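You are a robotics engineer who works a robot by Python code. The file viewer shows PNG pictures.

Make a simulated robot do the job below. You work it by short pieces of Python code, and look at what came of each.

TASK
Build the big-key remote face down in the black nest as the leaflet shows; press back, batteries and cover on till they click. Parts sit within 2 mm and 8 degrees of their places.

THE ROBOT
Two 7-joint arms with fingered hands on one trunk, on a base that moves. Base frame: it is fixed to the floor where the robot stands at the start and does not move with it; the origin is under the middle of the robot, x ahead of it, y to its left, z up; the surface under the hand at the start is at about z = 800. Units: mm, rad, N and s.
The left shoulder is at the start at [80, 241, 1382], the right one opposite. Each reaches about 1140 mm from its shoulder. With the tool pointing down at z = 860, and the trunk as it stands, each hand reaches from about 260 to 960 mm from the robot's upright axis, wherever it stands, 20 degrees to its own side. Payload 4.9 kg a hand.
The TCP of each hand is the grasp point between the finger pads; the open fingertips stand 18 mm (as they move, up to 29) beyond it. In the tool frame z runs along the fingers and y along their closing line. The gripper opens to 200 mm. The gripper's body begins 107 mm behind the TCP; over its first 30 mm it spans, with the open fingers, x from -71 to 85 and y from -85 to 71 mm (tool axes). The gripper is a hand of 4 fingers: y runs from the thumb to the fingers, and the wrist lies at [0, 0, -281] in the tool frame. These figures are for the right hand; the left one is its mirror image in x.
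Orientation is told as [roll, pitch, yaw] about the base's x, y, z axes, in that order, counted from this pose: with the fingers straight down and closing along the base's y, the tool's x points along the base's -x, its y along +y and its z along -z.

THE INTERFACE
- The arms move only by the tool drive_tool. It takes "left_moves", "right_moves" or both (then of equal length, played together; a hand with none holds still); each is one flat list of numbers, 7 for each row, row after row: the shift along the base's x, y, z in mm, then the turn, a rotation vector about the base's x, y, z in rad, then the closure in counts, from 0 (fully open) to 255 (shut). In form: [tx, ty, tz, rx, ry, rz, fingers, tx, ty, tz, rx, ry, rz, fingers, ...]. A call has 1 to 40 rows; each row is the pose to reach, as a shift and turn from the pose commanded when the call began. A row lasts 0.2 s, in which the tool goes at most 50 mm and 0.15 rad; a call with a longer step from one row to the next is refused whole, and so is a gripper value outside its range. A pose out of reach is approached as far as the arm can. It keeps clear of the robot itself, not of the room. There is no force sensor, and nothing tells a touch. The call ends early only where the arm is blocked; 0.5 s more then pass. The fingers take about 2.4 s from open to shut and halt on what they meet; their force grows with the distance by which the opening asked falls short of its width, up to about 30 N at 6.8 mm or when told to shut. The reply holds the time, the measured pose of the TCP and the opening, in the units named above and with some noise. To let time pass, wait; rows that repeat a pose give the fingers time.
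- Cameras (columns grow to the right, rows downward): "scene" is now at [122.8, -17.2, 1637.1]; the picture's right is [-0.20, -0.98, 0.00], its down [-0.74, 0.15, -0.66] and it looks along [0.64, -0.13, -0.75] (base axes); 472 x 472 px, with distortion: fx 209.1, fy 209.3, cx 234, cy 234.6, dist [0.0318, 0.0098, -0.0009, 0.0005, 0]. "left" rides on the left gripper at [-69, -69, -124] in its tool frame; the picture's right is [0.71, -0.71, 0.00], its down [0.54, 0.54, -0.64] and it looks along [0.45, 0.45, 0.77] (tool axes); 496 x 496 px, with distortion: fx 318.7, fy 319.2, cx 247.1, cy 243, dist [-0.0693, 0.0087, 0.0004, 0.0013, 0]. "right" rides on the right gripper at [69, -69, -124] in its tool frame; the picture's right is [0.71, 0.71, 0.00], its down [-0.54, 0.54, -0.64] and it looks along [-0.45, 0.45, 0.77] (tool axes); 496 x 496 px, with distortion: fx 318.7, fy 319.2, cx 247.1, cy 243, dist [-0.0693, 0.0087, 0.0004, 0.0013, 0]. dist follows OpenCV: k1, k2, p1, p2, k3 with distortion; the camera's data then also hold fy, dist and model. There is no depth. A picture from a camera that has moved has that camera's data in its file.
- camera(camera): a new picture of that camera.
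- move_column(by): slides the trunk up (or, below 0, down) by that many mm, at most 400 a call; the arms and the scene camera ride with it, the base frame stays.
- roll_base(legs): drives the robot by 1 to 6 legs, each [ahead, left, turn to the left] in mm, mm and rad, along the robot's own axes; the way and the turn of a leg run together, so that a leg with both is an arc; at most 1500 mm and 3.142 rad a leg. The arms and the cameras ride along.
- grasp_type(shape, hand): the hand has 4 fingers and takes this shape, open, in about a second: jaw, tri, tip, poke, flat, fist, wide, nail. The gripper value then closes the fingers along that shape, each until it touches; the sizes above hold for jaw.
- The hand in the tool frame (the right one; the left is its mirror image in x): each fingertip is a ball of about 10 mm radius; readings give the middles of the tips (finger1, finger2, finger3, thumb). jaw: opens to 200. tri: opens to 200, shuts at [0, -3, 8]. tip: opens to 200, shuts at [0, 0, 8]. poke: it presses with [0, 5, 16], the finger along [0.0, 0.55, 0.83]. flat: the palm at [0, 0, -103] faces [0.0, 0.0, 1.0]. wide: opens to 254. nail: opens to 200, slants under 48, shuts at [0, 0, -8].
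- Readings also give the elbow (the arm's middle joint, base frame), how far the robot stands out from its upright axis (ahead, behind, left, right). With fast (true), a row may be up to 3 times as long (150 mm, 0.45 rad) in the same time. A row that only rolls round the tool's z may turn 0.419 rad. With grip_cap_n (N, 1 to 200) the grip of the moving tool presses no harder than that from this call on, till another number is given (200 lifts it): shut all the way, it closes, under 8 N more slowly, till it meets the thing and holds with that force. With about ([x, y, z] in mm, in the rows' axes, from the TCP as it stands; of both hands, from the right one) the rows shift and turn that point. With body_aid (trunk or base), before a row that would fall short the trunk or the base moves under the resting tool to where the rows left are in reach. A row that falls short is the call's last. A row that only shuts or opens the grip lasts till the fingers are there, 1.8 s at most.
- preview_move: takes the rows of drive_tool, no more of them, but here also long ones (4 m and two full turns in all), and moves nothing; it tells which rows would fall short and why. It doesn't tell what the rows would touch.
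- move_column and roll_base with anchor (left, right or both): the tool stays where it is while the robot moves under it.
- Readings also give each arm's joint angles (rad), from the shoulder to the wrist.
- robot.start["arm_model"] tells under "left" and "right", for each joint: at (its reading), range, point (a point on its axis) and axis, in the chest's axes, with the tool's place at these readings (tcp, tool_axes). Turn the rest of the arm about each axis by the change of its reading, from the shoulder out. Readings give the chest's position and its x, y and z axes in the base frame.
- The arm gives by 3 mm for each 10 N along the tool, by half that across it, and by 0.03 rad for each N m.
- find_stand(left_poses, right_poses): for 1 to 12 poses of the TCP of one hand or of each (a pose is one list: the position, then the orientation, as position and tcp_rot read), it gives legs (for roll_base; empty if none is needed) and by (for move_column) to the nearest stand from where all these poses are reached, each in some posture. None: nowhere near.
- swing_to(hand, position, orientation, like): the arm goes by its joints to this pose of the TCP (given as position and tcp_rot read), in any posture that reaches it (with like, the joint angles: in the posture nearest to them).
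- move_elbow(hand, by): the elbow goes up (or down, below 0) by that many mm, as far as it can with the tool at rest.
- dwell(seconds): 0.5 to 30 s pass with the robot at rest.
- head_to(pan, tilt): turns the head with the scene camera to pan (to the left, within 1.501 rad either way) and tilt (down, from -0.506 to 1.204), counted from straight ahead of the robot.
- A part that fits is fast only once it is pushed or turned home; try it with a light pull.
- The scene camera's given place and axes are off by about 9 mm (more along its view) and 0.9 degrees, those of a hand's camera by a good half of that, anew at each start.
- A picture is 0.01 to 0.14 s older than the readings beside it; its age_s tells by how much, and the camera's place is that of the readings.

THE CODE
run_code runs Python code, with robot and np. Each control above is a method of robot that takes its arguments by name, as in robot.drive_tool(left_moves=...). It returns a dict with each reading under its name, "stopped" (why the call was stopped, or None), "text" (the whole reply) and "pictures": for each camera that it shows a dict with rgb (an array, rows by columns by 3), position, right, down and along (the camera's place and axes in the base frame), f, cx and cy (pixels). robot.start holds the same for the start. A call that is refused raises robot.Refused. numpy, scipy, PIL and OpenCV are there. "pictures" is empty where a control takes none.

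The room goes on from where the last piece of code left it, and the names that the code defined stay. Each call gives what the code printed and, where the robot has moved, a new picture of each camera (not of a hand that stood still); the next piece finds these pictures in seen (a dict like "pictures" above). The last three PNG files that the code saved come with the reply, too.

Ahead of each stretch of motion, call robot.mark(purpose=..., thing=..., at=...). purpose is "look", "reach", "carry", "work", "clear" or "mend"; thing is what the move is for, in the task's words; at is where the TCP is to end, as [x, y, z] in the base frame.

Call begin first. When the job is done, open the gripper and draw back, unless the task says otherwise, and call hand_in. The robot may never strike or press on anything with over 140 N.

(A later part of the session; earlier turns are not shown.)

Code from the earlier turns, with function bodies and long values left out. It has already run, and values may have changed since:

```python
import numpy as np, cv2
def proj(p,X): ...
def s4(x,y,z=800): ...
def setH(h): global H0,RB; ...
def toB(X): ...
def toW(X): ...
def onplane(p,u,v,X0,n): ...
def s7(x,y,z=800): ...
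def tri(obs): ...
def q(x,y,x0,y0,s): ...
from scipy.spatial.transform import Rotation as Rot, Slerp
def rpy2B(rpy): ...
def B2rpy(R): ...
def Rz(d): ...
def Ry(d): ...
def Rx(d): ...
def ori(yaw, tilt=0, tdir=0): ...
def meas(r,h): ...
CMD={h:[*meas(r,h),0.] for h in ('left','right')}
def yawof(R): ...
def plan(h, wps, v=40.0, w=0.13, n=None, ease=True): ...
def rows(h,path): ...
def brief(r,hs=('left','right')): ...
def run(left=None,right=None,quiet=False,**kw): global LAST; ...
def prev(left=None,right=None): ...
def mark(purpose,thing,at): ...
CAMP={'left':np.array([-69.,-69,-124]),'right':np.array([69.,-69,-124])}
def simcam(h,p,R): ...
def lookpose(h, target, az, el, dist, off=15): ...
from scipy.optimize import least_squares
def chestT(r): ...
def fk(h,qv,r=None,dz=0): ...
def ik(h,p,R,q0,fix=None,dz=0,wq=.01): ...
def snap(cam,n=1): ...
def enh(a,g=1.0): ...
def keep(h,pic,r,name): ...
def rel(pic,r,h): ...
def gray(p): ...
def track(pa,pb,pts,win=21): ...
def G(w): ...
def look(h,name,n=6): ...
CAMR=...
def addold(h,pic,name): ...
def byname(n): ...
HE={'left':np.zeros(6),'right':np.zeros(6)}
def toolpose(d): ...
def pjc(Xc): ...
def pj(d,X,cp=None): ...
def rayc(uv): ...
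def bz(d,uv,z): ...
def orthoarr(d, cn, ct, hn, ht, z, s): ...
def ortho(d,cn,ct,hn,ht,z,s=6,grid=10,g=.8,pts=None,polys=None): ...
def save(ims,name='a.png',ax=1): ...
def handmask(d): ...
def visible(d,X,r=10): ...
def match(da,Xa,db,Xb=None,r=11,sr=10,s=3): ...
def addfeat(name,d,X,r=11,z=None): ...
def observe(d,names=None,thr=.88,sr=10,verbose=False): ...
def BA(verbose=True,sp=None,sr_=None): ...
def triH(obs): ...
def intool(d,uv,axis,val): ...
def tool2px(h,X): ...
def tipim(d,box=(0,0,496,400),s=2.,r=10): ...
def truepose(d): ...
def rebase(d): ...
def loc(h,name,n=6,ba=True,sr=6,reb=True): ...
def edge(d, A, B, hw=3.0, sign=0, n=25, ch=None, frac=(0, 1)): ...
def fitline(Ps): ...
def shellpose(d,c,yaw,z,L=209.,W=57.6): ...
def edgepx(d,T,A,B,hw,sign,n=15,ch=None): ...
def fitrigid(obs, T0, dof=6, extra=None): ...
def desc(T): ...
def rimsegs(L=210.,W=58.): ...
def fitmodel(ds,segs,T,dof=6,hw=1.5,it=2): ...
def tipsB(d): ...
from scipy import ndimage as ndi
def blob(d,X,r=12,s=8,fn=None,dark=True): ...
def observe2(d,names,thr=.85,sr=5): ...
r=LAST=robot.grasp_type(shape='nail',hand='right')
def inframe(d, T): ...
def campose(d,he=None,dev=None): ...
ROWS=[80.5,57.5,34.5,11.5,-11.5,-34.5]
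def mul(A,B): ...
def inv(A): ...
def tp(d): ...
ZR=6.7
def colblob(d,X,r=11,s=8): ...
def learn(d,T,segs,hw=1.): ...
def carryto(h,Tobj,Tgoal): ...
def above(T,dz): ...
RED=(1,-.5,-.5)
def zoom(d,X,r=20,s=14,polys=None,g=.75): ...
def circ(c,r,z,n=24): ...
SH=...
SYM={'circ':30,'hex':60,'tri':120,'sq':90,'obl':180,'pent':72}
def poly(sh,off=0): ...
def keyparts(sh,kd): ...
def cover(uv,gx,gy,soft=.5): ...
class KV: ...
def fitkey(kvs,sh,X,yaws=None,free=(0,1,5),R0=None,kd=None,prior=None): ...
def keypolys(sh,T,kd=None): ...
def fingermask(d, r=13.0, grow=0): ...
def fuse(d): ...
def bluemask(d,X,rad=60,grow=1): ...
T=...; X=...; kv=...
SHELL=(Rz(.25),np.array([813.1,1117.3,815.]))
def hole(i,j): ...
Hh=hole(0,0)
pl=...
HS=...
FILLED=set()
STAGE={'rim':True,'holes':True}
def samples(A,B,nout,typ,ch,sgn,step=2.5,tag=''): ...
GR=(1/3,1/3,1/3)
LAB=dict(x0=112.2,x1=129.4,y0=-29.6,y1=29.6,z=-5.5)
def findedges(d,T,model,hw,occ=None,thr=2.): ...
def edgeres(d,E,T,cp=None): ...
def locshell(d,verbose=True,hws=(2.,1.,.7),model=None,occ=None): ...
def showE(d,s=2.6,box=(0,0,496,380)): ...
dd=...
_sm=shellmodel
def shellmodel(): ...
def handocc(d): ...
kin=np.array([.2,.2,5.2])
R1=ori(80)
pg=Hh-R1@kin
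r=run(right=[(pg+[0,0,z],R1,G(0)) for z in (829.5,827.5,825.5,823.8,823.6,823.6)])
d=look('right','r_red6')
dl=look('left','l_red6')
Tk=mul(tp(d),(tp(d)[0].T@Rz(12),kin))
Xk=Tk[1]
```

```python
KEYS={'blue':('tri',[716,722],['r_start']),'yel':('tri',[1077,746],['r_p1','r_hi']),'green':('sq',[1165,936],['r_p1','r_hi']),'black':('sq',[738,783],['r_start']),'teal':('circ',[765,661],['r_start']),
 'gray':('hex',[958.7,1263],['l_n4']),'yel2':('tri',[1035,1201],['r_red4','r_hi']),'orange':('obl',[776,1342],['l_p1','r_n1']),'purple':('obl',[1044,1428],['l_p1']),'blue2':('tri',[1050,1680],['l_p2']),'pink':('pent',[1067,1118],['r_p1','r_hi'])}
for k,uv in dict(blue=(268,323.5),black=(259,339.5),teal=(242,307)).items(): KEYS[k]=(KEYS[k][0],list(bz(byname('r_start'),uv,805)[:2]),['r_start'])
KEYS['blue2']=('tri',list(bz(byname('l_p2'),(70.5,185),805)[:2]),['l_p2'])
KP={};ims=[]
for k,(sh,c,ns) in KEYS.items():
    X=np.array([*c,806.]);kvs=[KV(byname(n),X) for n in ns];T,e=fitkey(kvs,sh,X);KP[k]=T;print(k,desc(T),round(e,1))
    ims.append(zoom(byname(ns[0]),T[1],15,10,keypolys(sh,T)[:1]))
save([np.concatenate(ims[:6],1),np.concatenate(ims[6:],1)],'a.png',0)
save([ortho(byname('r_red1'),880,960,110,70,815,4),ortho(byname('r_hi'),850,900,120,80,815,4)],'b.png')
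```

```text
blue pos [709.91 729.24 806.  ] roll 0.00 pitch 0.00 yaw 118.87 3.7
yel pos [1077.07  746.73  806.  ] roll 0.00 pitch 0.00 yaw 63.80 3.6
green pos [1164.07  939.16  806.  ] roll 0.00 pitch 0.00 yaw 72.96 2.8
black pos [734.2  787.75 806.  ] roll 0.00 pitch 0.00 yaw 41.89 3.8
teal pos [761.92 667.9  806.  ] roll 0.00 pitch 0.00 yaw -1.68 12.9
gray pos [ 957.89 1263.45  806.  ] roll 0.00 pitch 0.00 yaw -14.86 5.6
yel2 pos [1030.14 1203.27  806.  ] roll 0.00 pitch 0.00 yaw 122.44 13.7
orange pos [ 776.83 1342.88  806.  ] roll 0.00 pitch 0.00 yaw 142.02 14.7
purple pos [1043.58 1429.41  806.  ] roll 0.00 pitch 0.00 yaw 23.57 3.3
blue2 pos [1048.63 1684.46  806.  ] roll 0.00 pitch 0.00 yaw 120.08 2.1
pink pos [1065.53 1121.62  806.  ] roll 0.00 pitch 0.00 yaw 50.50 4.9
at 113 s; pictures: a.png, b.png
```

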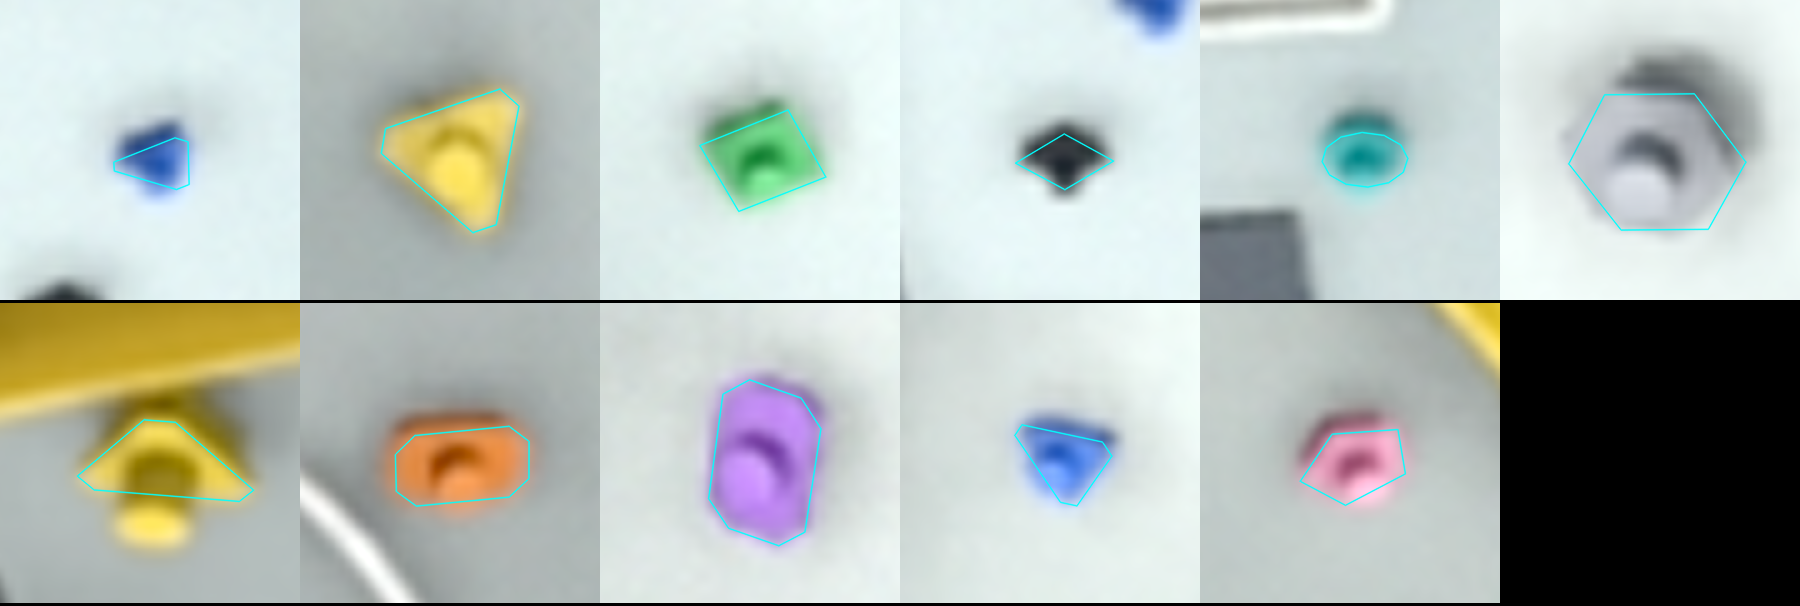

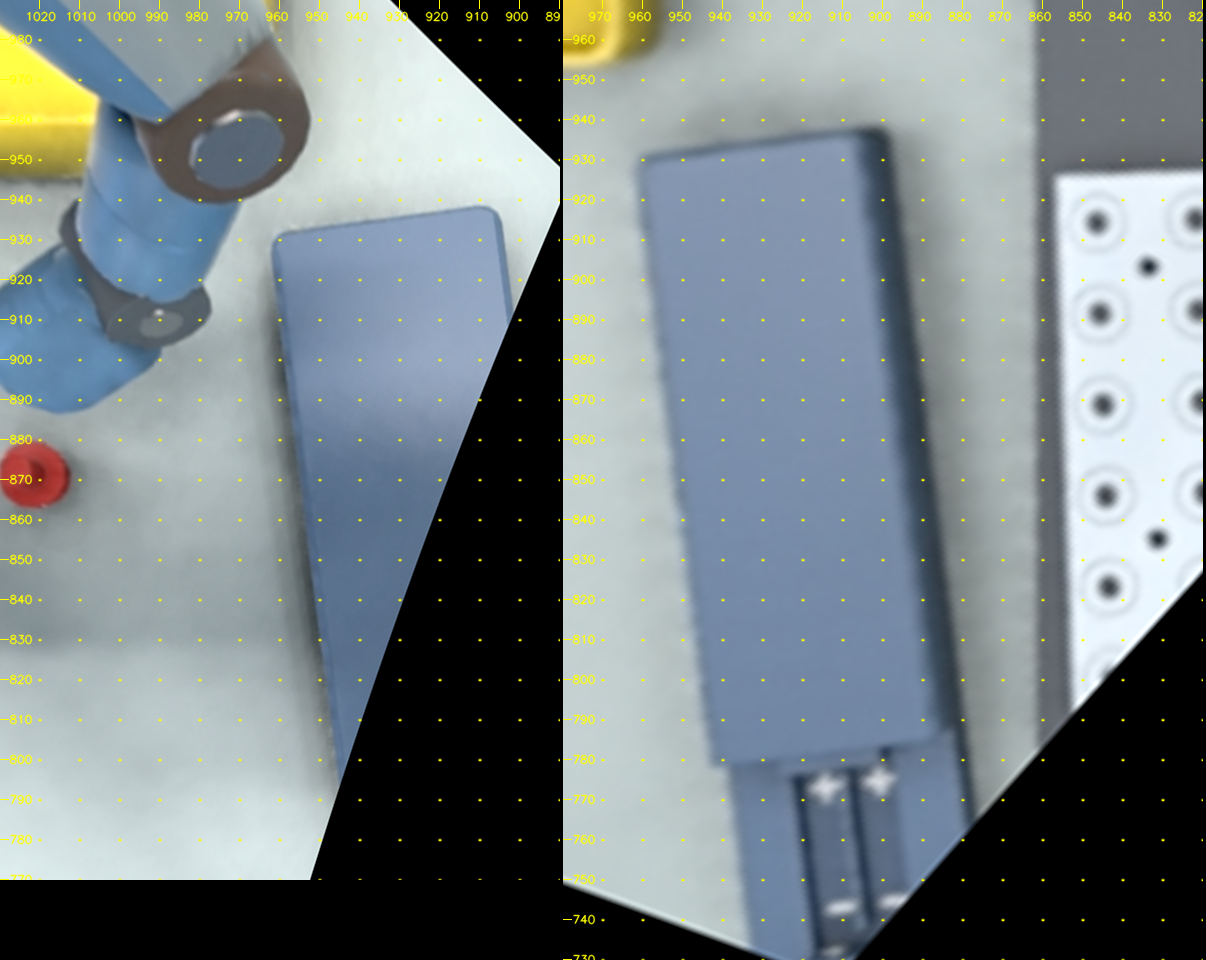

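```python
def rect(n0,n1,t0,t1): return np.array([[n0,t0],[n1,t0],[n1,t1],[n0,t1]],float)
OB={'nest':(rect(695,945,1071,1163),809.5),'shell':(rect(702,922,1083,1151),823),
 'trayN':(rect(951,958,958,1162),823),'trayF':(rect(1029,1036,958,1162),823),'trayR':(rect(951,1036,957,968),823),'trayL':(rect(951,1036,1152,1163),823),
 'back':(np.array([[931,962],[938,903],[729,878],[722,937.]]),821),'mat':(np.array([[927,857],[928,810],[787,805],[786,852.]]),806),'board':(np.array([[938,786],[942,740],[795,727],[791,773.]]),810),
 'bats':(rect(972,1020,777,828),813),'win':(rect(992,1004,703,731),812),'wood':(rect(879,1120,328,622),830),'gcab':(rect(1128,1200,560,852),806),'bcab':(rect(1185,1250,480,770),806),
 'white':(rect(728,1006,1360,1412),807),'cabs':(rect(722,1010,1430,1900),808),'leaf':(rect(712,895,1494,1910),1060),'shelf':(rect(1096,1260,1206,1900),960),'wall':(rect(1255,1300,0,2000),2000)}
for k,T in KP.items(): OB['k_'+k]=(circ(T[1],10,0,8)[:,:2],813)
def clear(pt,zb,skip=()):
    best=(99,'')
    for k,(Pp,h) in OB.items():
        if k in skip or h<zb: continue
        dd=-cv2.pointPolygonTest(Pp.astype(np.float32),(float(pt[0]),float(pt[1])),True)
        if dd<best[0]: best=(dd,k)
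    return best
def sideclear(p,R,skip=()):
    out=(99,'')
    for sg in (1,-1):
        for rr,z in ((146,-13),(138,-7),(130,-1.5),(121,3.5),(112,-15)):
            X=np.array(p)+R@[sg*rr,0,z];c=clear(X,max(X[2]-12,802),skip);out=min(out,c)
    return out
def ranges(ok,a0=-90,step=2):
    o=[];s=None
    for i,v in enumerate(list(ok)+[False]):
        if v and s is None: s=i
        if not v and s is not None: o.append((a0+s*step,a0+(i-1)*step));s=None
    return o
for k,T in KP.items():
    ok=[sideclear([*T[1][:2],811],ori(y),('k_'+k,))[0]>16 for y in range(-90,90,2)]
    print(k,T[1][:2].round(),'yaw %.0f'%Rot.from_matrix(T[0]).as_euler('xyz',degrees=True)[2],ranges(ok))
for ij in HS:
    ok=[sideclear([*hole(*ij)[:2],823.5],ori(y),('nest',))[0]>14 for y in range(0,180,2)];print(ij,ranges(ok,0))
```

```text
blue [710. 729.] yaw 119 [(-90, -8), (66, 68)]
yel [1077.  747.] yaw 64 []
green [1164.  939.] yaw 73 [(-64, -60), (60, 64)]
black [734. 788.] yaw 42 [(-64, -38)]
teal [762. 668.] yaw -2 [(-90, -90), (-64, -48), (-10, 20), (88, 88)]
gray [ 958. 1263.] yaw -15 [(-34, -30), (34, 36)]
yel2 [1030. 1203.] yaw 122 [(-78, -8), (72, 80)]
orange [ 777. 1343.] yaw 142 [(-54, 0)]
purple [1044. 1429.] yaw 24 [(-90, -84), (76, 88)]
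blue2 [1049. 1684.] yaw 120 [(-90, -82), (82, 88)]
pink [1066. 1122.] yaw 50 [(-90, -32), (86, 88)]
(0, 0) [(32, 56), (72, 108), (132, 150)]
(0, 1) [(38, 80), (132, 150)]
(1, 0) [(32, 118), (148, 162)]
(1, 1) [(38, 84), (110, 118), (148, 150)]
(2, 0) [(32, 130)]
(2, 1) [(36, 94), (100, 130)]
(3, 0) [(32, 144)]
(3, 1) [(32, 144)]
(4, 0) [(18, 20), (30, 148)]
(4, 1) [(30, 150), (160, 162)]
(5, 0) [(18, 148)]
(5, 1) [(30, 162)]
at 113 s; pictures: none, as the robot has not moved
```

```python
OB['wood']=(rect(879,1120,328,622),810);OB['remotes']=(rect(915,1115,345,606),832)
def release(h,thing,w=7,up_=24):
    p0,R0=CMD[h][0].copy(),CMD[h][1];mark('clear',thing,p0+[0,0,up_])
    return run(**{h:[(p0,R0,G(w)),(p0,R0,G(w)),(p0+[0,0,2],R0,G(w)),(p0+[0,0,up_*.45],R0,G(w)),(p0+[0,0,up_],R0,G(w))]},grip_cap_n=10,quiet=True)
r=release('right','red key');print(r['right_fingertips'])
d=look('right','r_red7');locshell(d);dl=look('left','l_red7');locshell(dl)
Tk=(Rz(12),Hh+[0,0,1.2])
save([zoom(d,Hh,30,9,keypolys('circ',Tk)[:2]),zoom(dl,Hh,20,13,keypolys('circ',Tk)[:2])],'a.png')
```

```text
[[145.0, -0.4, -12.8], [-1.0, 14.6, -7.4], [-143.8, -0.2, -11.0], [0.3, -12.7, -7.5]]
r_red7 edges 210 med px 0.09 corr [-0.08  1.24 -0.99  0.02  0.06 -0.13]
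l_red7 edges 110 med px 0.07 corr [ 0.42 -0.06 -0.   -0.02 -0.03  0.07]
at 115 s; pictures: scene, right, a.png
```

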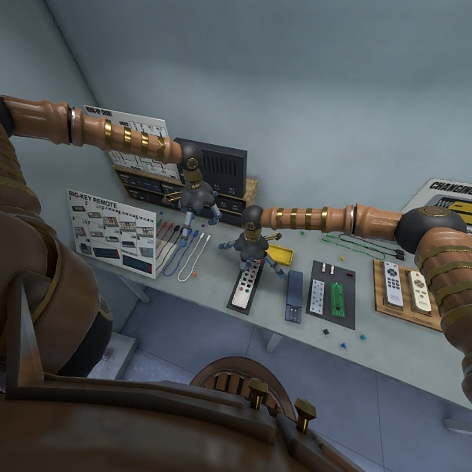

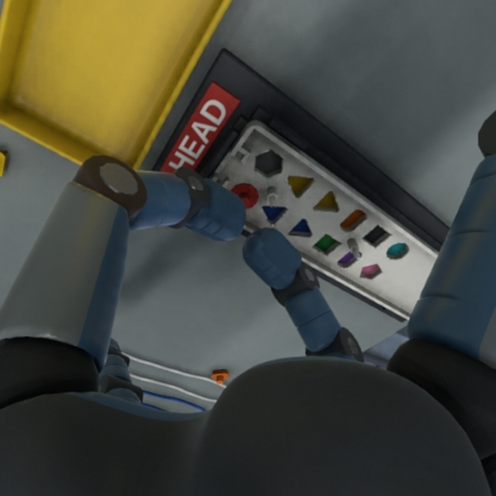

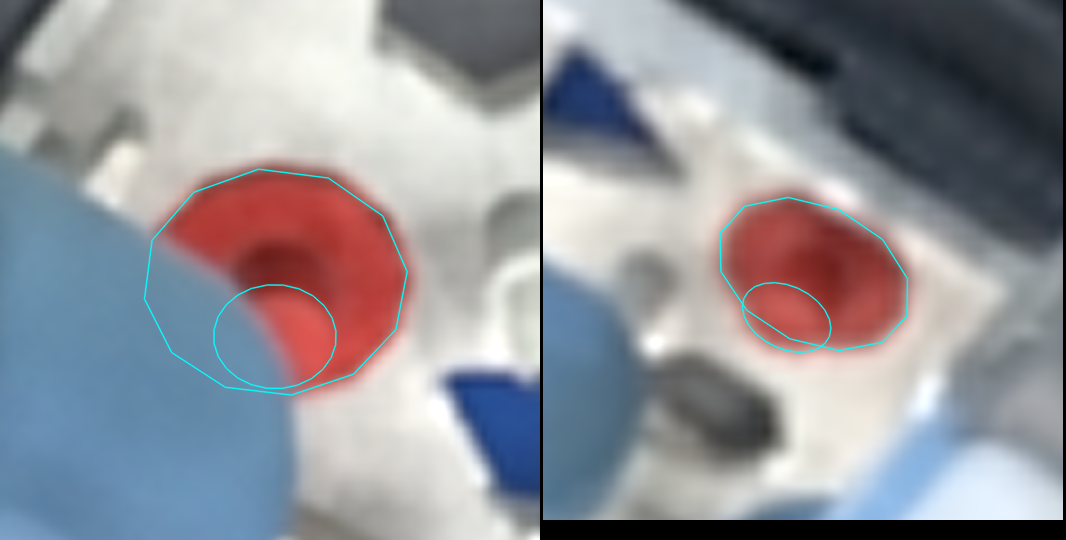

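```python
FILLED.add((0,0));rebase(d)
def yawT(T): return float(np.degrees(np.arctan2(T[0][1,0],T[0][0,0])))
def kvshow(kv): return cv2.resize(np.clip(np.vstack([kv.im*(.3+.7*kv.w[...,None]),kv.fit])*200/np.percentile(kv.im,95),0,255),(270,540),interpolation=cv2.INTER_CUBIC).clip(0,255)
def seekey(h,k,tag='a',yaws=None,dz=0):
    d=look(h,k+'_'+tag);fuse(d);sh=KEYS[k][0];X=KP[k][1].copy();X[2]=806+dz
    kv=KV(d,X,1-fingermask(d,12.5));T,e=fitkey([kv],sh,X,yaws=yaws)
    if np.linalg.norm(T[1]-X)>1.5: kv=KV(d,T[1],1-fingermask(d,12.5));T,e=fitkey([kv],sh,T[1],yaws=[yawT(T)])
    KP[k]=T;print(k,desc(T),'rms %.1f'%e,'tool',truepose(d)[0]);save([zoom(d,T[1],30,9,keypolys(sh,T)),kvshow(kv)],'a.png');return d,T
mark('reach','blue key',[710,729,811])
pl=plan('right',[((860,1060,858),ori(84),G(18)),((715,745,850),ori(97),G(18)),((710,729,836),ori(98),G(18))],v=42)
prev(right=pl);r=run(right=pl+pl[-1:])
d,T=seekey('right','blue')
```

```text
rebase right [ 893.67 1130.21  847.01] shift [-0.11 -0.1  -0.59] [-0.02  0.16  0.17]
right every row is in reach
right fingertips at the last pose, as now bent (base frame): [[935.0, -20.0, 850.0], [999.0, 111.0, 844.0], [1087.0, 226.0, 847.0], [1022.0, 96.0, 844.0]]
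right pos [708.9  726.73 836.6 ] err [-1.1  -2.27  0.6 ] rerr [ 0.1  -0.28 -0.06] yaw 97.9 w 16.9 q [ 1.03  1.6  -2.43  2.4   0.87 -1.01 -1.71] elb [ 675.  390. 1361.]
t 117.9 stopped None {"right joints allow a turn about the tool's z of": [5.585, -1.396]}
blue pos [710.08 729.7  806.  ] roll 0.00 pitch 0.00 yaw -1.89 rms 5.0 tool [709.74 727.71 836.51]
at 118 s; pictures: scene, right, a.png
```

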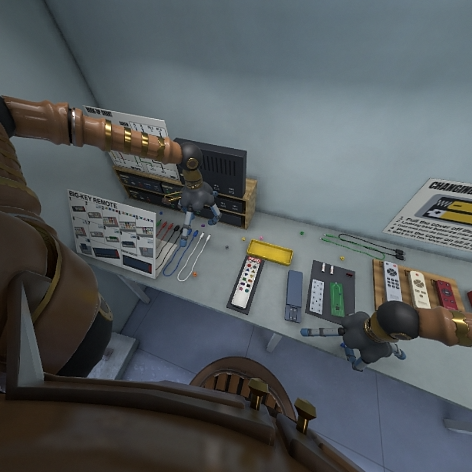

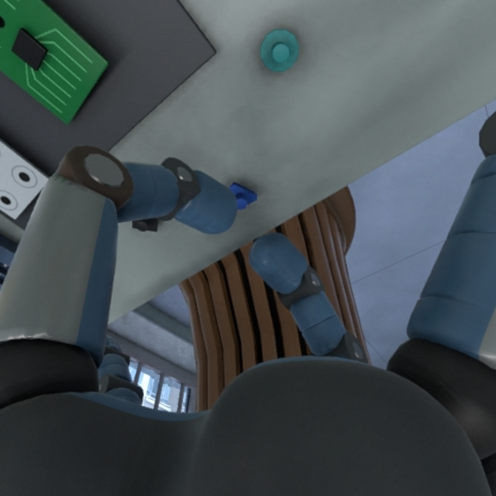

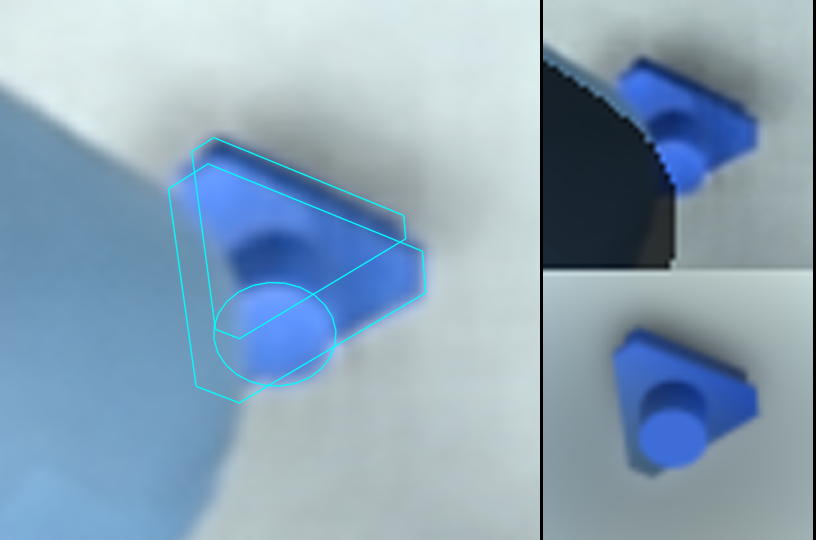

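```python
NAME={'blue':'blue key','blue2':'blue key','yel':'yellow key','yel2':'yellow key','gray':'grey key','green':'green key','orange':'orange key','purple':'purple key','black':'black key','pink':'pink key','teal':'teal key'}
HELD={}
MASKS={'right':bluemask(byname('r_red4'),None)}
def grasp(h,k,d,R1,dest,gap=5.2,lift=None):
    rebase(d);T=KP[k];p0=CMD[h][0].copy();R0=CMD[h][1];pg=T[1]-R1@[0,0,gap]-[0,0,.7]
    sl=Slerp([0,1],Rot.from_matrix(np.array([R0,R1])));ax=-R1[:,2];D=(p0-pg)@ax
    path=[]
    for s,u in ((.78,.5),(.52,.9),(.28,1),(.11,1),(.02,1),(0,1)):
        lat=(p0-pg)-ax*D;path.append((pg+ax*D*s+lat*(1-u),sl(u).as_matrix(),G(18)))
    path+=[(pg,R1,G(0))]*2
    run(**{h:path},grip_cap_n=5,quiet=True);g=look(h,k+'_g',2);fuse(g)
    mark('carry',NAME[k],dest)
    r=run(**{h:[(pg+np.array(v,float),R1,G(0)) for v in (lift or [(0,0,4),(0,0,11),(0,0,19),(0,0,26),(0,0,30)])]});print(r[h+'_fingertips'])
    e=look(h,k+'_b');fuse(e)
    Tin=mul(inv(tp(g)),T);print('expected in hand',Tin[1]);return e,Tin
def inhand(e,k,Tin,mask=None,name='a.png'):
    sh=KEYS[k][0];Tt=tp(e);y0=(e['tips'][1,1]+e['tips'][3,1])/2
    Ti=(Tin[0],np.array([Tin[1][0],0.1,Tin[1][2]]));X=mul(Tt,Ti)
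    m=mask if mask is not None else (MASKS[e['h']] if k.startswith('blue') else bluemask(e,None))
    kv=KV(e,X[1],1-m);T,err=fitkey([kv],sh,X[1],R0=X[0],free=(0,1,5),prior=(12,12,12));To=mul(inv(Tt),T)
    print('in hand',To[1],'turned by %.1f'%((yawT(T)-yawT(X)+180)%360-180),'rms %.1f'%err,'tips mid %.1f'%y0)
    save([zoom(e,T[1],30,9,keypolys(sh,T)),zoom(e,T[1],30,9),kvshow(kv)],name);HELD[e['h']]=To;return To
e,Tin=grasp('right','blue',d,ori(98),hole(1,0))
To=inhand(e,'blue',Tin)
```

```text
rebase right [709.74 727.71 836.51] shift [-0.26 -1.29  0.51] [ 0.1  -0.28 -0.04]
right pos [710.71 728.77 841.4 ] err [ 0.63 -0.93  0.9 ] rerr [ 0.    0.41 -0.  ] yaw 98.0 w 0.0 q [ 1.06  1.57 -2.39  2.4   0.9  -1.06 -1.75] elb [ 663.  381. 1346.]
t 122.5 stopped None {"right joints allow a turn about the tool's z of": [5.585, -1.396]}
[[122.0, -0.7, 3.1], [-0.2, 11.8, -8.7], [-120.9, -0.1, 3.7], [0.1, -10.5, -6.6]]
expected in hand [-0.27  0.42  5.32]
in hand [-0.8   0.74  5.32] turned by -2.0 rms 2.5 tips mid 0.7
at 122 s; pictures: scene, right, a.png
```

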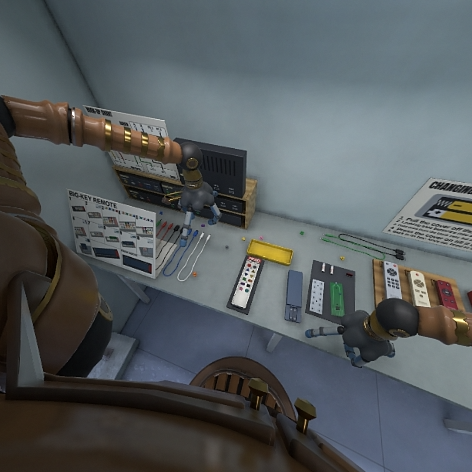

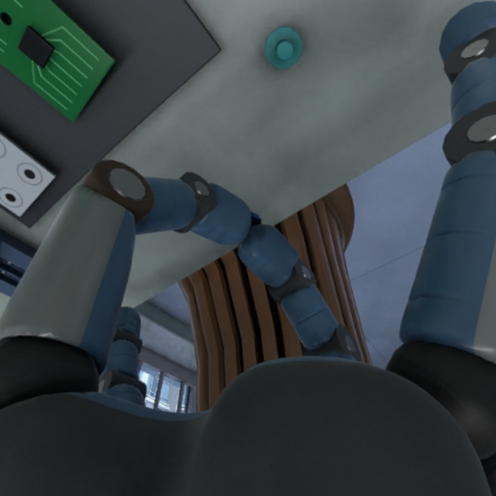

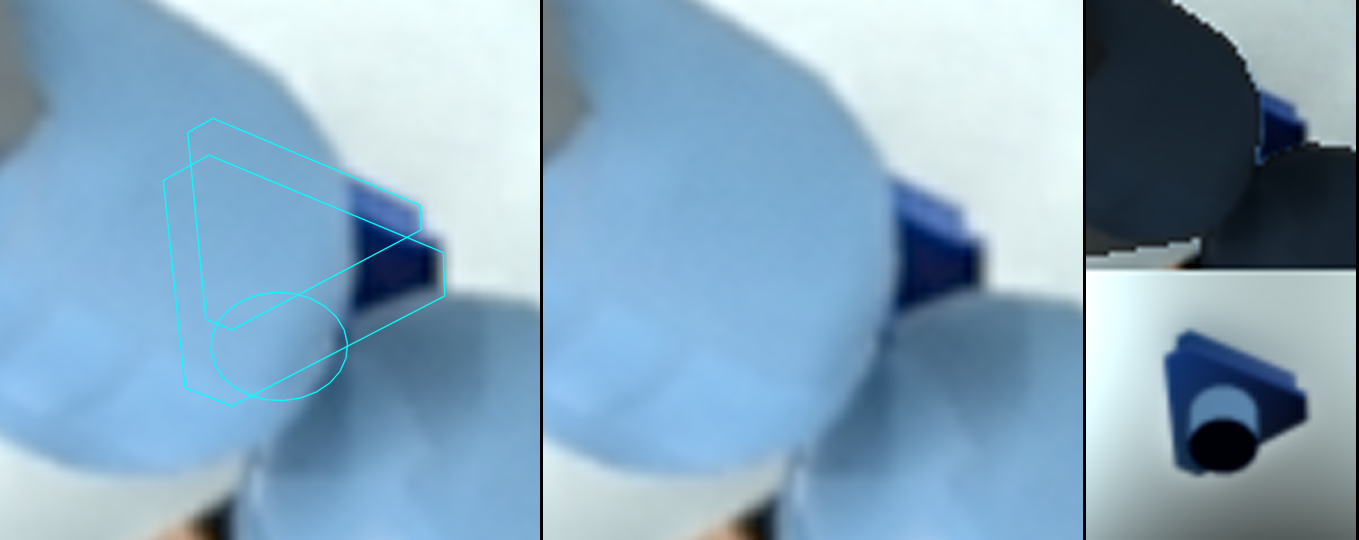

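```python
g=byname('blue_g');print(g['tips'].tolist())
Tg=inhand(g,'blue',Tin,name='b.png');HELD['right']=To
def crop(d,box=(225,195,280,250),s=10): 
    z=cv2.resize(np.asarray(d['rgb'],np.float32)[box[1]:box[3],box[0]:box[2]],None,fx=s,fy=s,interpolation=cv2.INTER_CUBIC);return (np.clip(z/np.percentile(z,99.5),0,1)**.7*255)
save([crop(g),crop(e),crop(byname('r_red4'))],'a.png')
```

```text
[[131.8, -0.6, -2.8], [-0.2, 11.8, -8.7], [-132.5, -0.9, -2.4], [0.1, -10.5, -6.6]]
in hand [0.64 5.26 5.34] turned by -1.0 rms 1.8 tips mid 0.7
at 122 s; pictures: b.png, a.png
```

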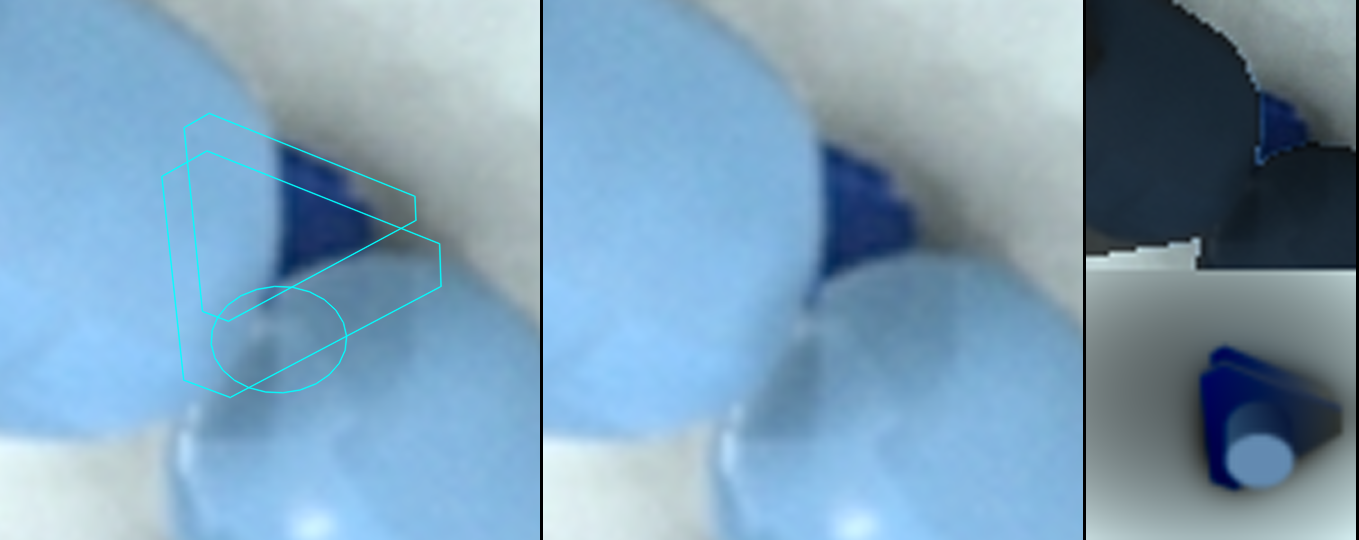

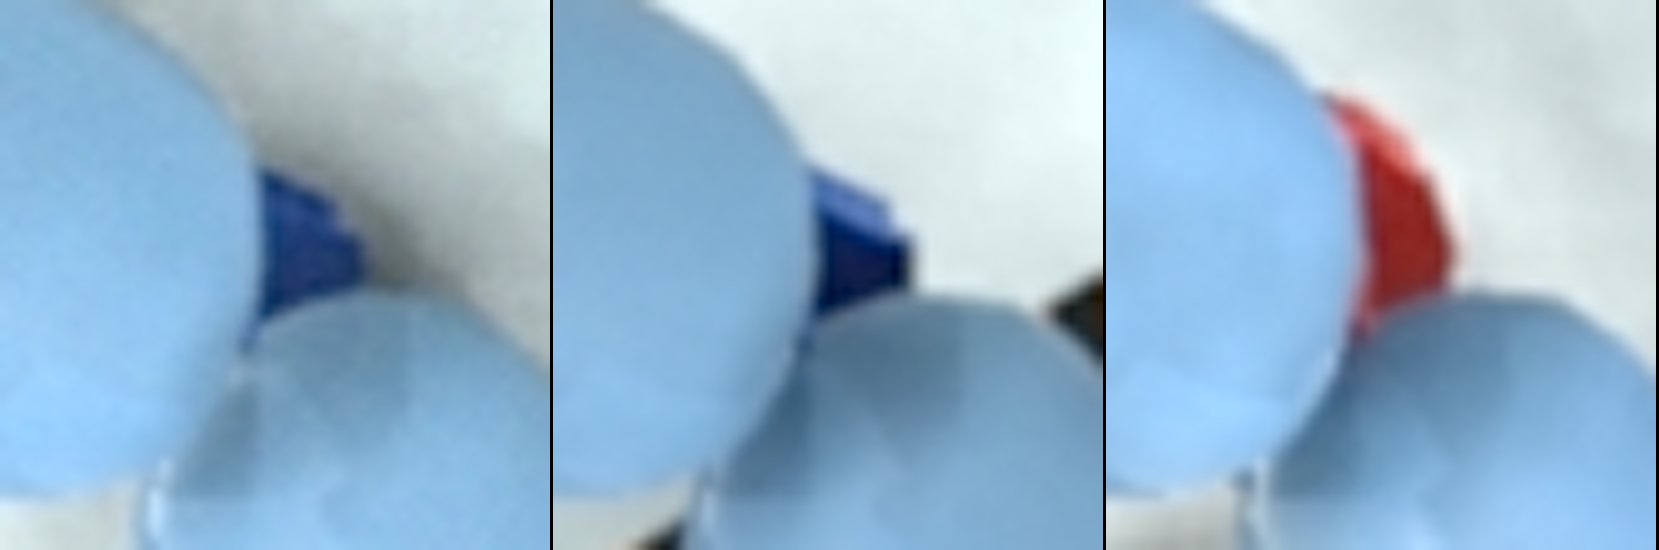

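```python
def holepose(h,k,ij,psi,ztop):
    sh,y0=HS[ij];To=HELD[h];best=None;sym=SYM[sh]
    if sh=='circ':
        R=ori(psi);return np.array([*hole(*ij)[:2],ztop])-R@To[1],R
    for m in range(int(360/sym)):
        R,p=mul((SHELL[0]@Rz(y0+m*sym),np.array([*hole(*ij)[:2],ztop])),inv(To));dy=abs((yawof(R)-psi+180)%360-180)
        if best is None or dy<best[0]: best=(dy,p,R)
    return best[1],best[2]
def tohole(h,k,ij,psi,via=(),v=42,zh=852):
    p,R=holepose(h,k,ij,psi,825.5);print('goal',p,'yaw %.1f'%yawof(R),'side',sideclear(p-[0,0,7],R,('nest',)))
    p0=CMD[h][0];u=(p-p0)*[1,1,0];u/=np.linalg.norm(u)
    pl=plan(h,[(a,b,G(0)) for a,b in via]+[(np.array([*(p-u*9)[:2],zh]),R,G(0)),(p,R,G(0))],v=v)
    t=robot.preview_move(**{h+'_moves':rows(h,pl)})['text']
    if not t.startswith('every'): print(t);return None
    run(**{h:pl+pl[-1:]});d=look(h,k+'_c');locshell(d);o=None
    Tk=mul(tp(d),HELD[h]);print('key',desc(Tk),'off',(Tk[1]-hole(*ij)))
    save([zoom(d,Tk[1],34,8,keypolys(KEYS[k][0],Tk)[::2]),crop(d)],'a.png');return d
def insert(h,k,ij,d,ztop=818.6):
    rebase(d);p,R=holepose(h,k,ij,yawof(CMD[h][1]),ztop);p0=CMD[h][0];ax=np.array([0,0,1.]);D=(p0-p)[2]
    run(**{h:[(p+ax*D*s,R,G(0)) for s in (.85,.6,.33,.1,-.02,-.02)]})
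    e=look(h,k+'_d');locshell(e);Tk=mul(tp(e),HELD[h]);print('key',desc(Tk),'off',(Tk[1]-hole(*ij)),LAST[h+'_fingertips'])
    save([crop(byname(k+'_b')),crop(d),crop(e)],'a.png');return e
rebase(e);OB.pop('k_blue')
d=tohole('right','blue',(1,0),100,via=[((725,770,856),ori(99))])
```

```text
rebase right [711.02 729.97 840.7 ] shift [0.94 0.27 0.2 ] [ 0.    0.33 -0.01]
goal [ 871.46 1129.43  830.82] yaw 102.1 side (35.91449606146698, 'back')
right pos [ 870.47 1129.95  829.5 ] err [-0.99  0.52 -1.32] rerr [-0.18 -0.14  0.21] yaw 102.3 w 0.0 q [ 0.14  1.32 -1.92  1.67  1.26 -1.26 -1.73] elb [ 849.  738. 1251.]
t 125.8 stopped None {"right joints allow a turn about the tool's z of": [5.411, -1.222]}
blue_c edges 192 med px 0.24 corr [-0.32  0.01  0.45  0.03 -0.02 -0.03]
key pos [ 869.4  1130.79  824.04] roll -0.18 pitch -0.17 yaw 0.44 off [-1.15  0.74  9.04]
at 126 s; pictures: scene, right, a.png
```

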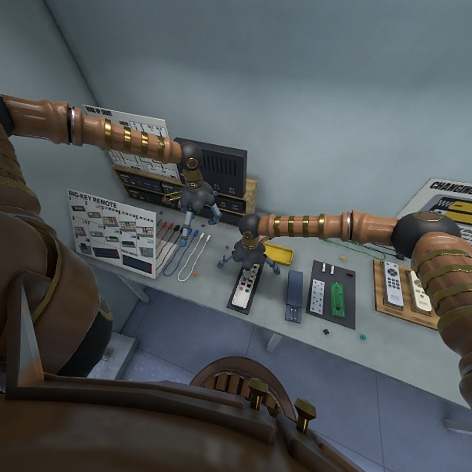

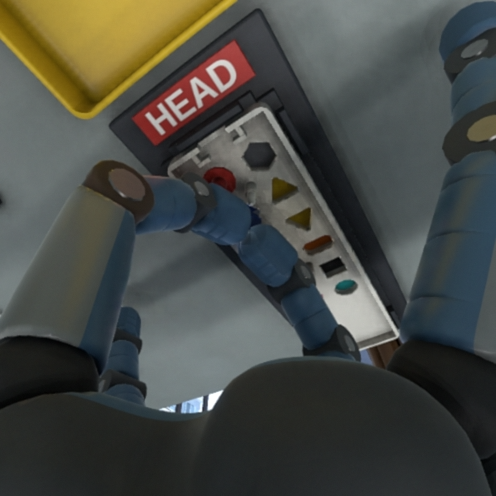

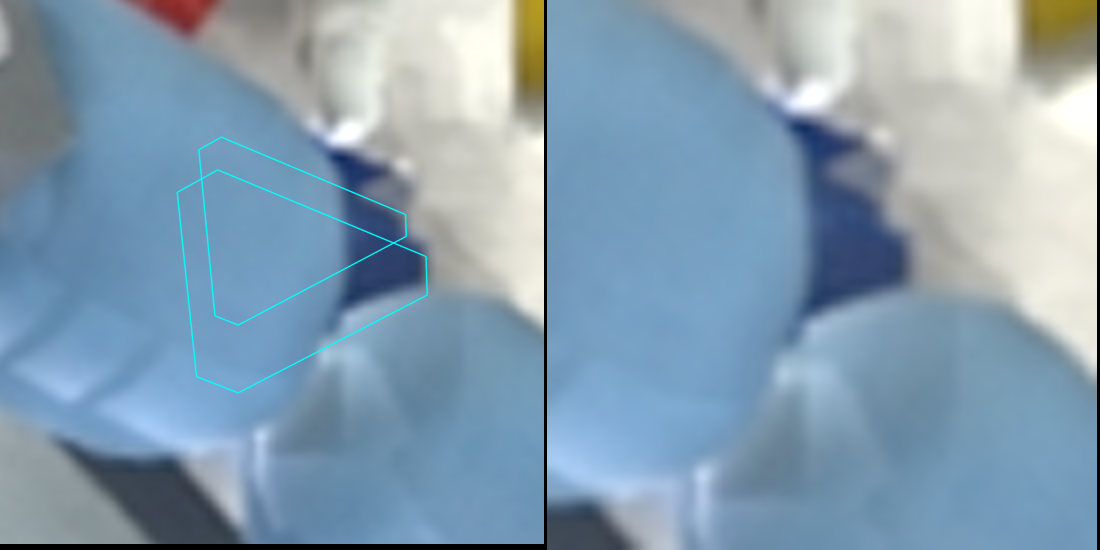

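```python
def tagres(dd,hw=1.5):
    E=findedges(dd,SHELL,shellmodel(),hw);tg=np.array([x[6] for x in E]);of=np.array([x[4] for x in E])
    print('   ',{str(t):(int((tg==t).sum()),round(float(np.median(of[tg==t])),2)) for t in sorted(set(tg))})
tagres(d);tagres(byname('r_red7'))
save(showE(d,3.4,(80,0,440,380)),'a.png')
```

```text
{'bot-1': (33, -0.23), 'h_circ': (6, -0.19), 'h_hex': (6, 0.25), 'h_obl': (7, -0.03), 'h_sq': (8, -0.01), 'h_tri': (13, 0.15), 'headi': (6, 0.14), 'rimi-1': (49, -0.1), 'tailo': (9, 0.05), 'x0': (21, -0.13), 'x1': (21, -0.04), 'y0': (7, 0.14), 'y1': (7, -0.38)}
    {'bot-1': (20, -0.04), 'h_circ': (6, -0.15), 'h_hex': (6, 0.07), 'h_obl': (13, -0.02), 'h_pent': (9, 0.03), 'h_sq': (16, 0.03), 'h_tri': (20, 0.17), 'headi': (4, 0.14), 'rimi-1': (36, -0.01), 'rimo1': (27, -0.02), 'x0': (17, -0.12), 'x1': (18, -0.01), 'y0': (7, 0.44)}
at 126 s; pictures: a.png
```

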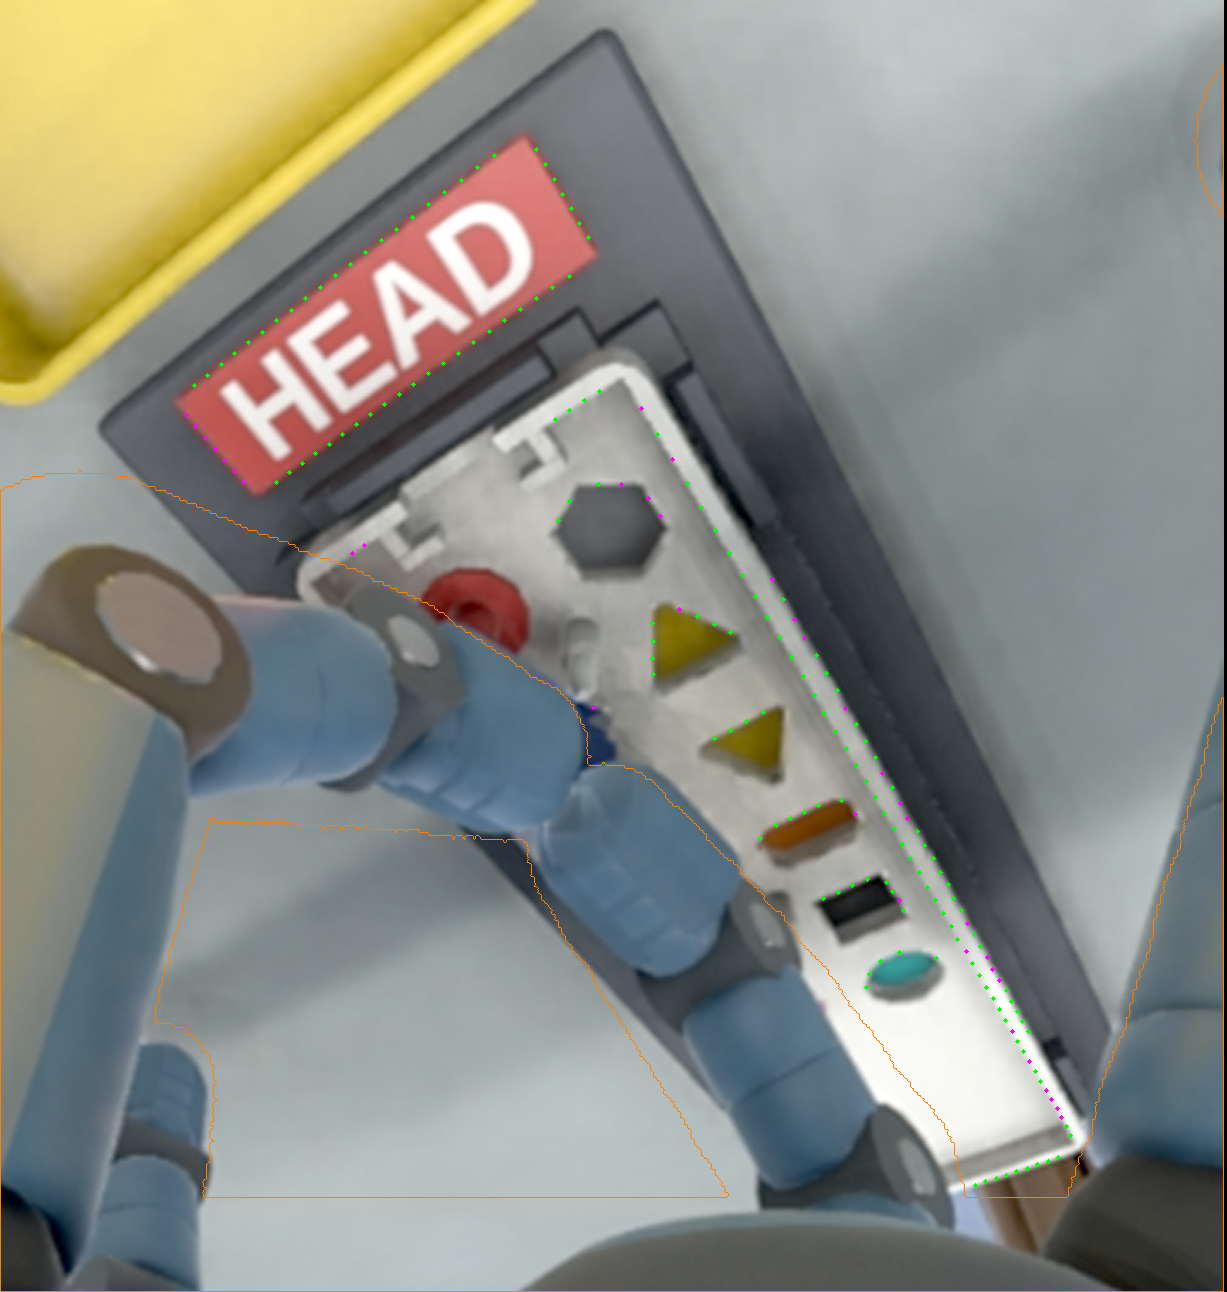

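```python
LAB.update(y0=-30.5,y1=29.8,x0=112.3);locshell(d)
e=insert('right','blue',(1,0),d)
```

```text
blue_c edges 193 med px 0.14 corr [-0.28 -0.04  0.46  0.02 -0.03 -0.08]
rebase right [ 870.34 1130.15  829.37] shift [-1.11  0.71 -1.45] [-0.19 -0.17  0.13]
right pos [ 869.42 1129.34  825.6 ] err [-2.04 -0.1   1.79] rerr [-0.29 -0.17  0.38] yaw 102.5 w 0.5 q [ 0.14  1.31 -1.93  1.66  1.26 -1.26 -1.74] elb [ 849.  736. 1246.]
t 127.5 stopped None {"right joints allow a turn about the tool's z of": [5.411, -1.222]}
blue_d edges 187 med px 0.11 corr [ 1.14 -0.71  0.73 -0.04 -0.07  0.02]
key pos [ 870.27 1129.54  820.31] roll -0.22 pitch -0.18 yaw 0.57 off [-0.28 -0.51  5.31] [[121.5, -0.2, 4.0], [0.1, 10.6, -6.7], [-120.9, -0.1, 3.7], [-0.1, -9.4, -9.3]]
at 127 s; pictures: scene, right, a.png
```

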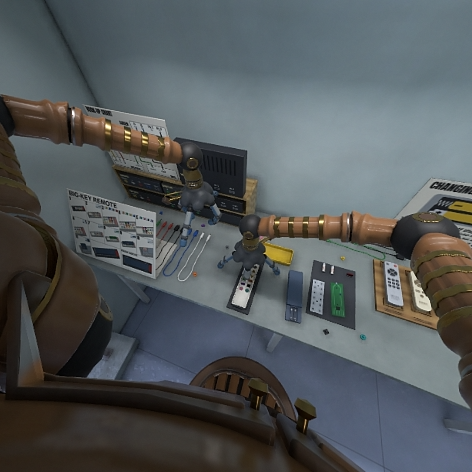

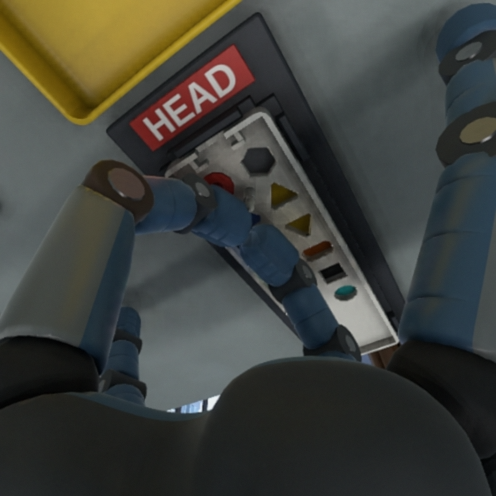

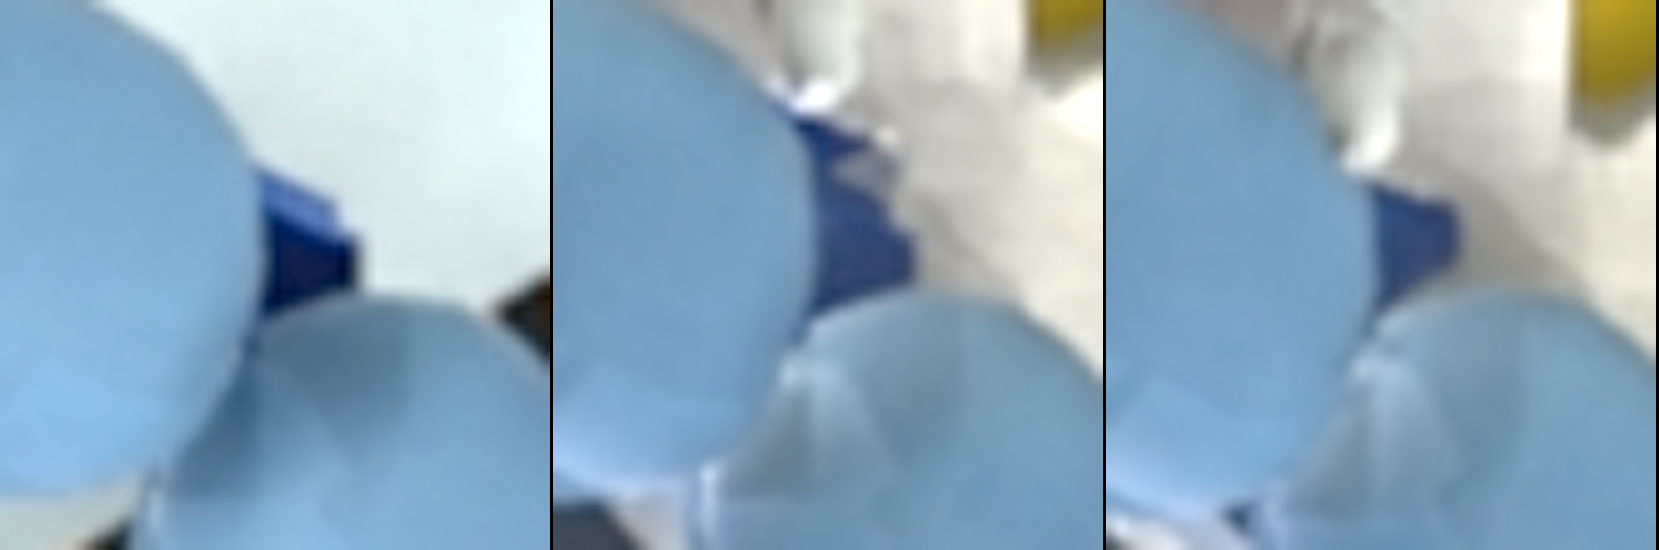

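```python
dl=look('left','l_blue_d',10);locshell(dl);Tk=mul(tp(e),HELD['right'])
save([zoom(dl,Tk[1],22,14,keypolys('tri',Tk)),zoom(dl,Tk[1],22,14)],'a.png')
Th_=(SHELL[0],hole(1,0)+[0,0,1.2]);hp=np.c_[poly('tri'),np.zeros(6)]@SHELL[0].T+hole(1,0)
save([zoom(e,Tk[1],26,12,keypolys('tri',Tk)[:1]),zoom(e,Tk[1],26,12,[hp])],'b.png')
```

```text
l_blue_d edges 107 med px 0.11 corr [-0.01 -0.44 -0.25  0.01  0.05  0.05]
at 127 s; pictures: a.png, b.png
```

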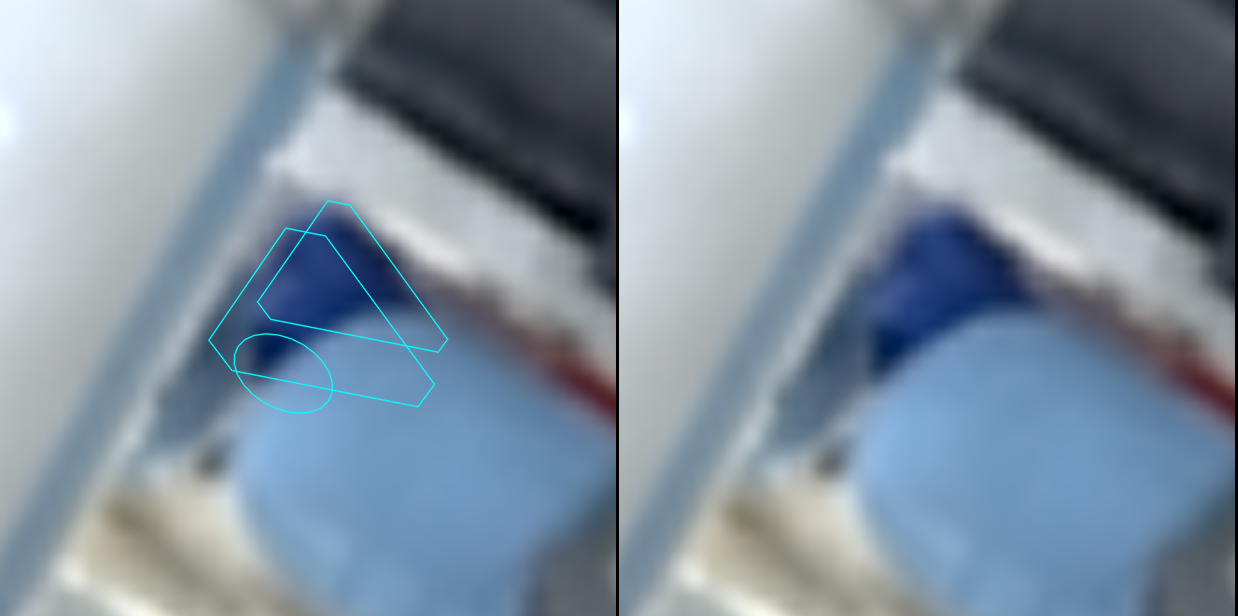

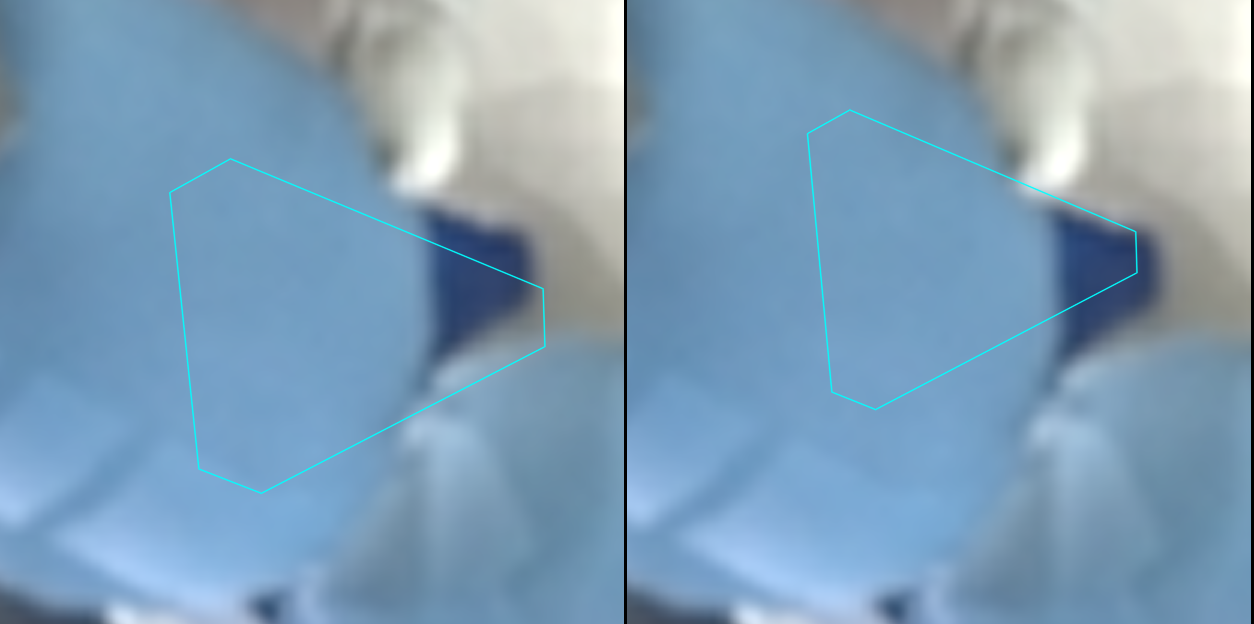

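```python
def checkkey(h,k,ij,obs=None,tag='e'):
    d=look(h,k+'_'+tag);FILLED.add(ij);locshell(d);sh,y0=HS[ij];T0=(SHELL[0]@Rz(y0),hole(*ij)+[0,0,1.2])
    ims=[zoom(d,T0[1],30,9,keypolys(sh,T0)[:2]),zoom(d,T0[1],30,9)]
    if obs: o=look(obs,k+'_o'+tag);locshell(o);ims.append(zoom(o,T0[1],20,13,keypolys(sh,T0)[:2]))
    save(ims,'a.png');return d
r=release('right','blue key');d=checkkey('right','blue',(1,0),'left')
```

```text
blue_e edges 198 med px 0.11 corr [-0.55  0.15  0.32 -0.04 -0.1   0.08]
blue_oe edges 104 med px 0.11 corr [-0.12 -0.37 -0.32  0.02  0.07  0.06]
at 130 s; pictures: scene, right, a.png
```

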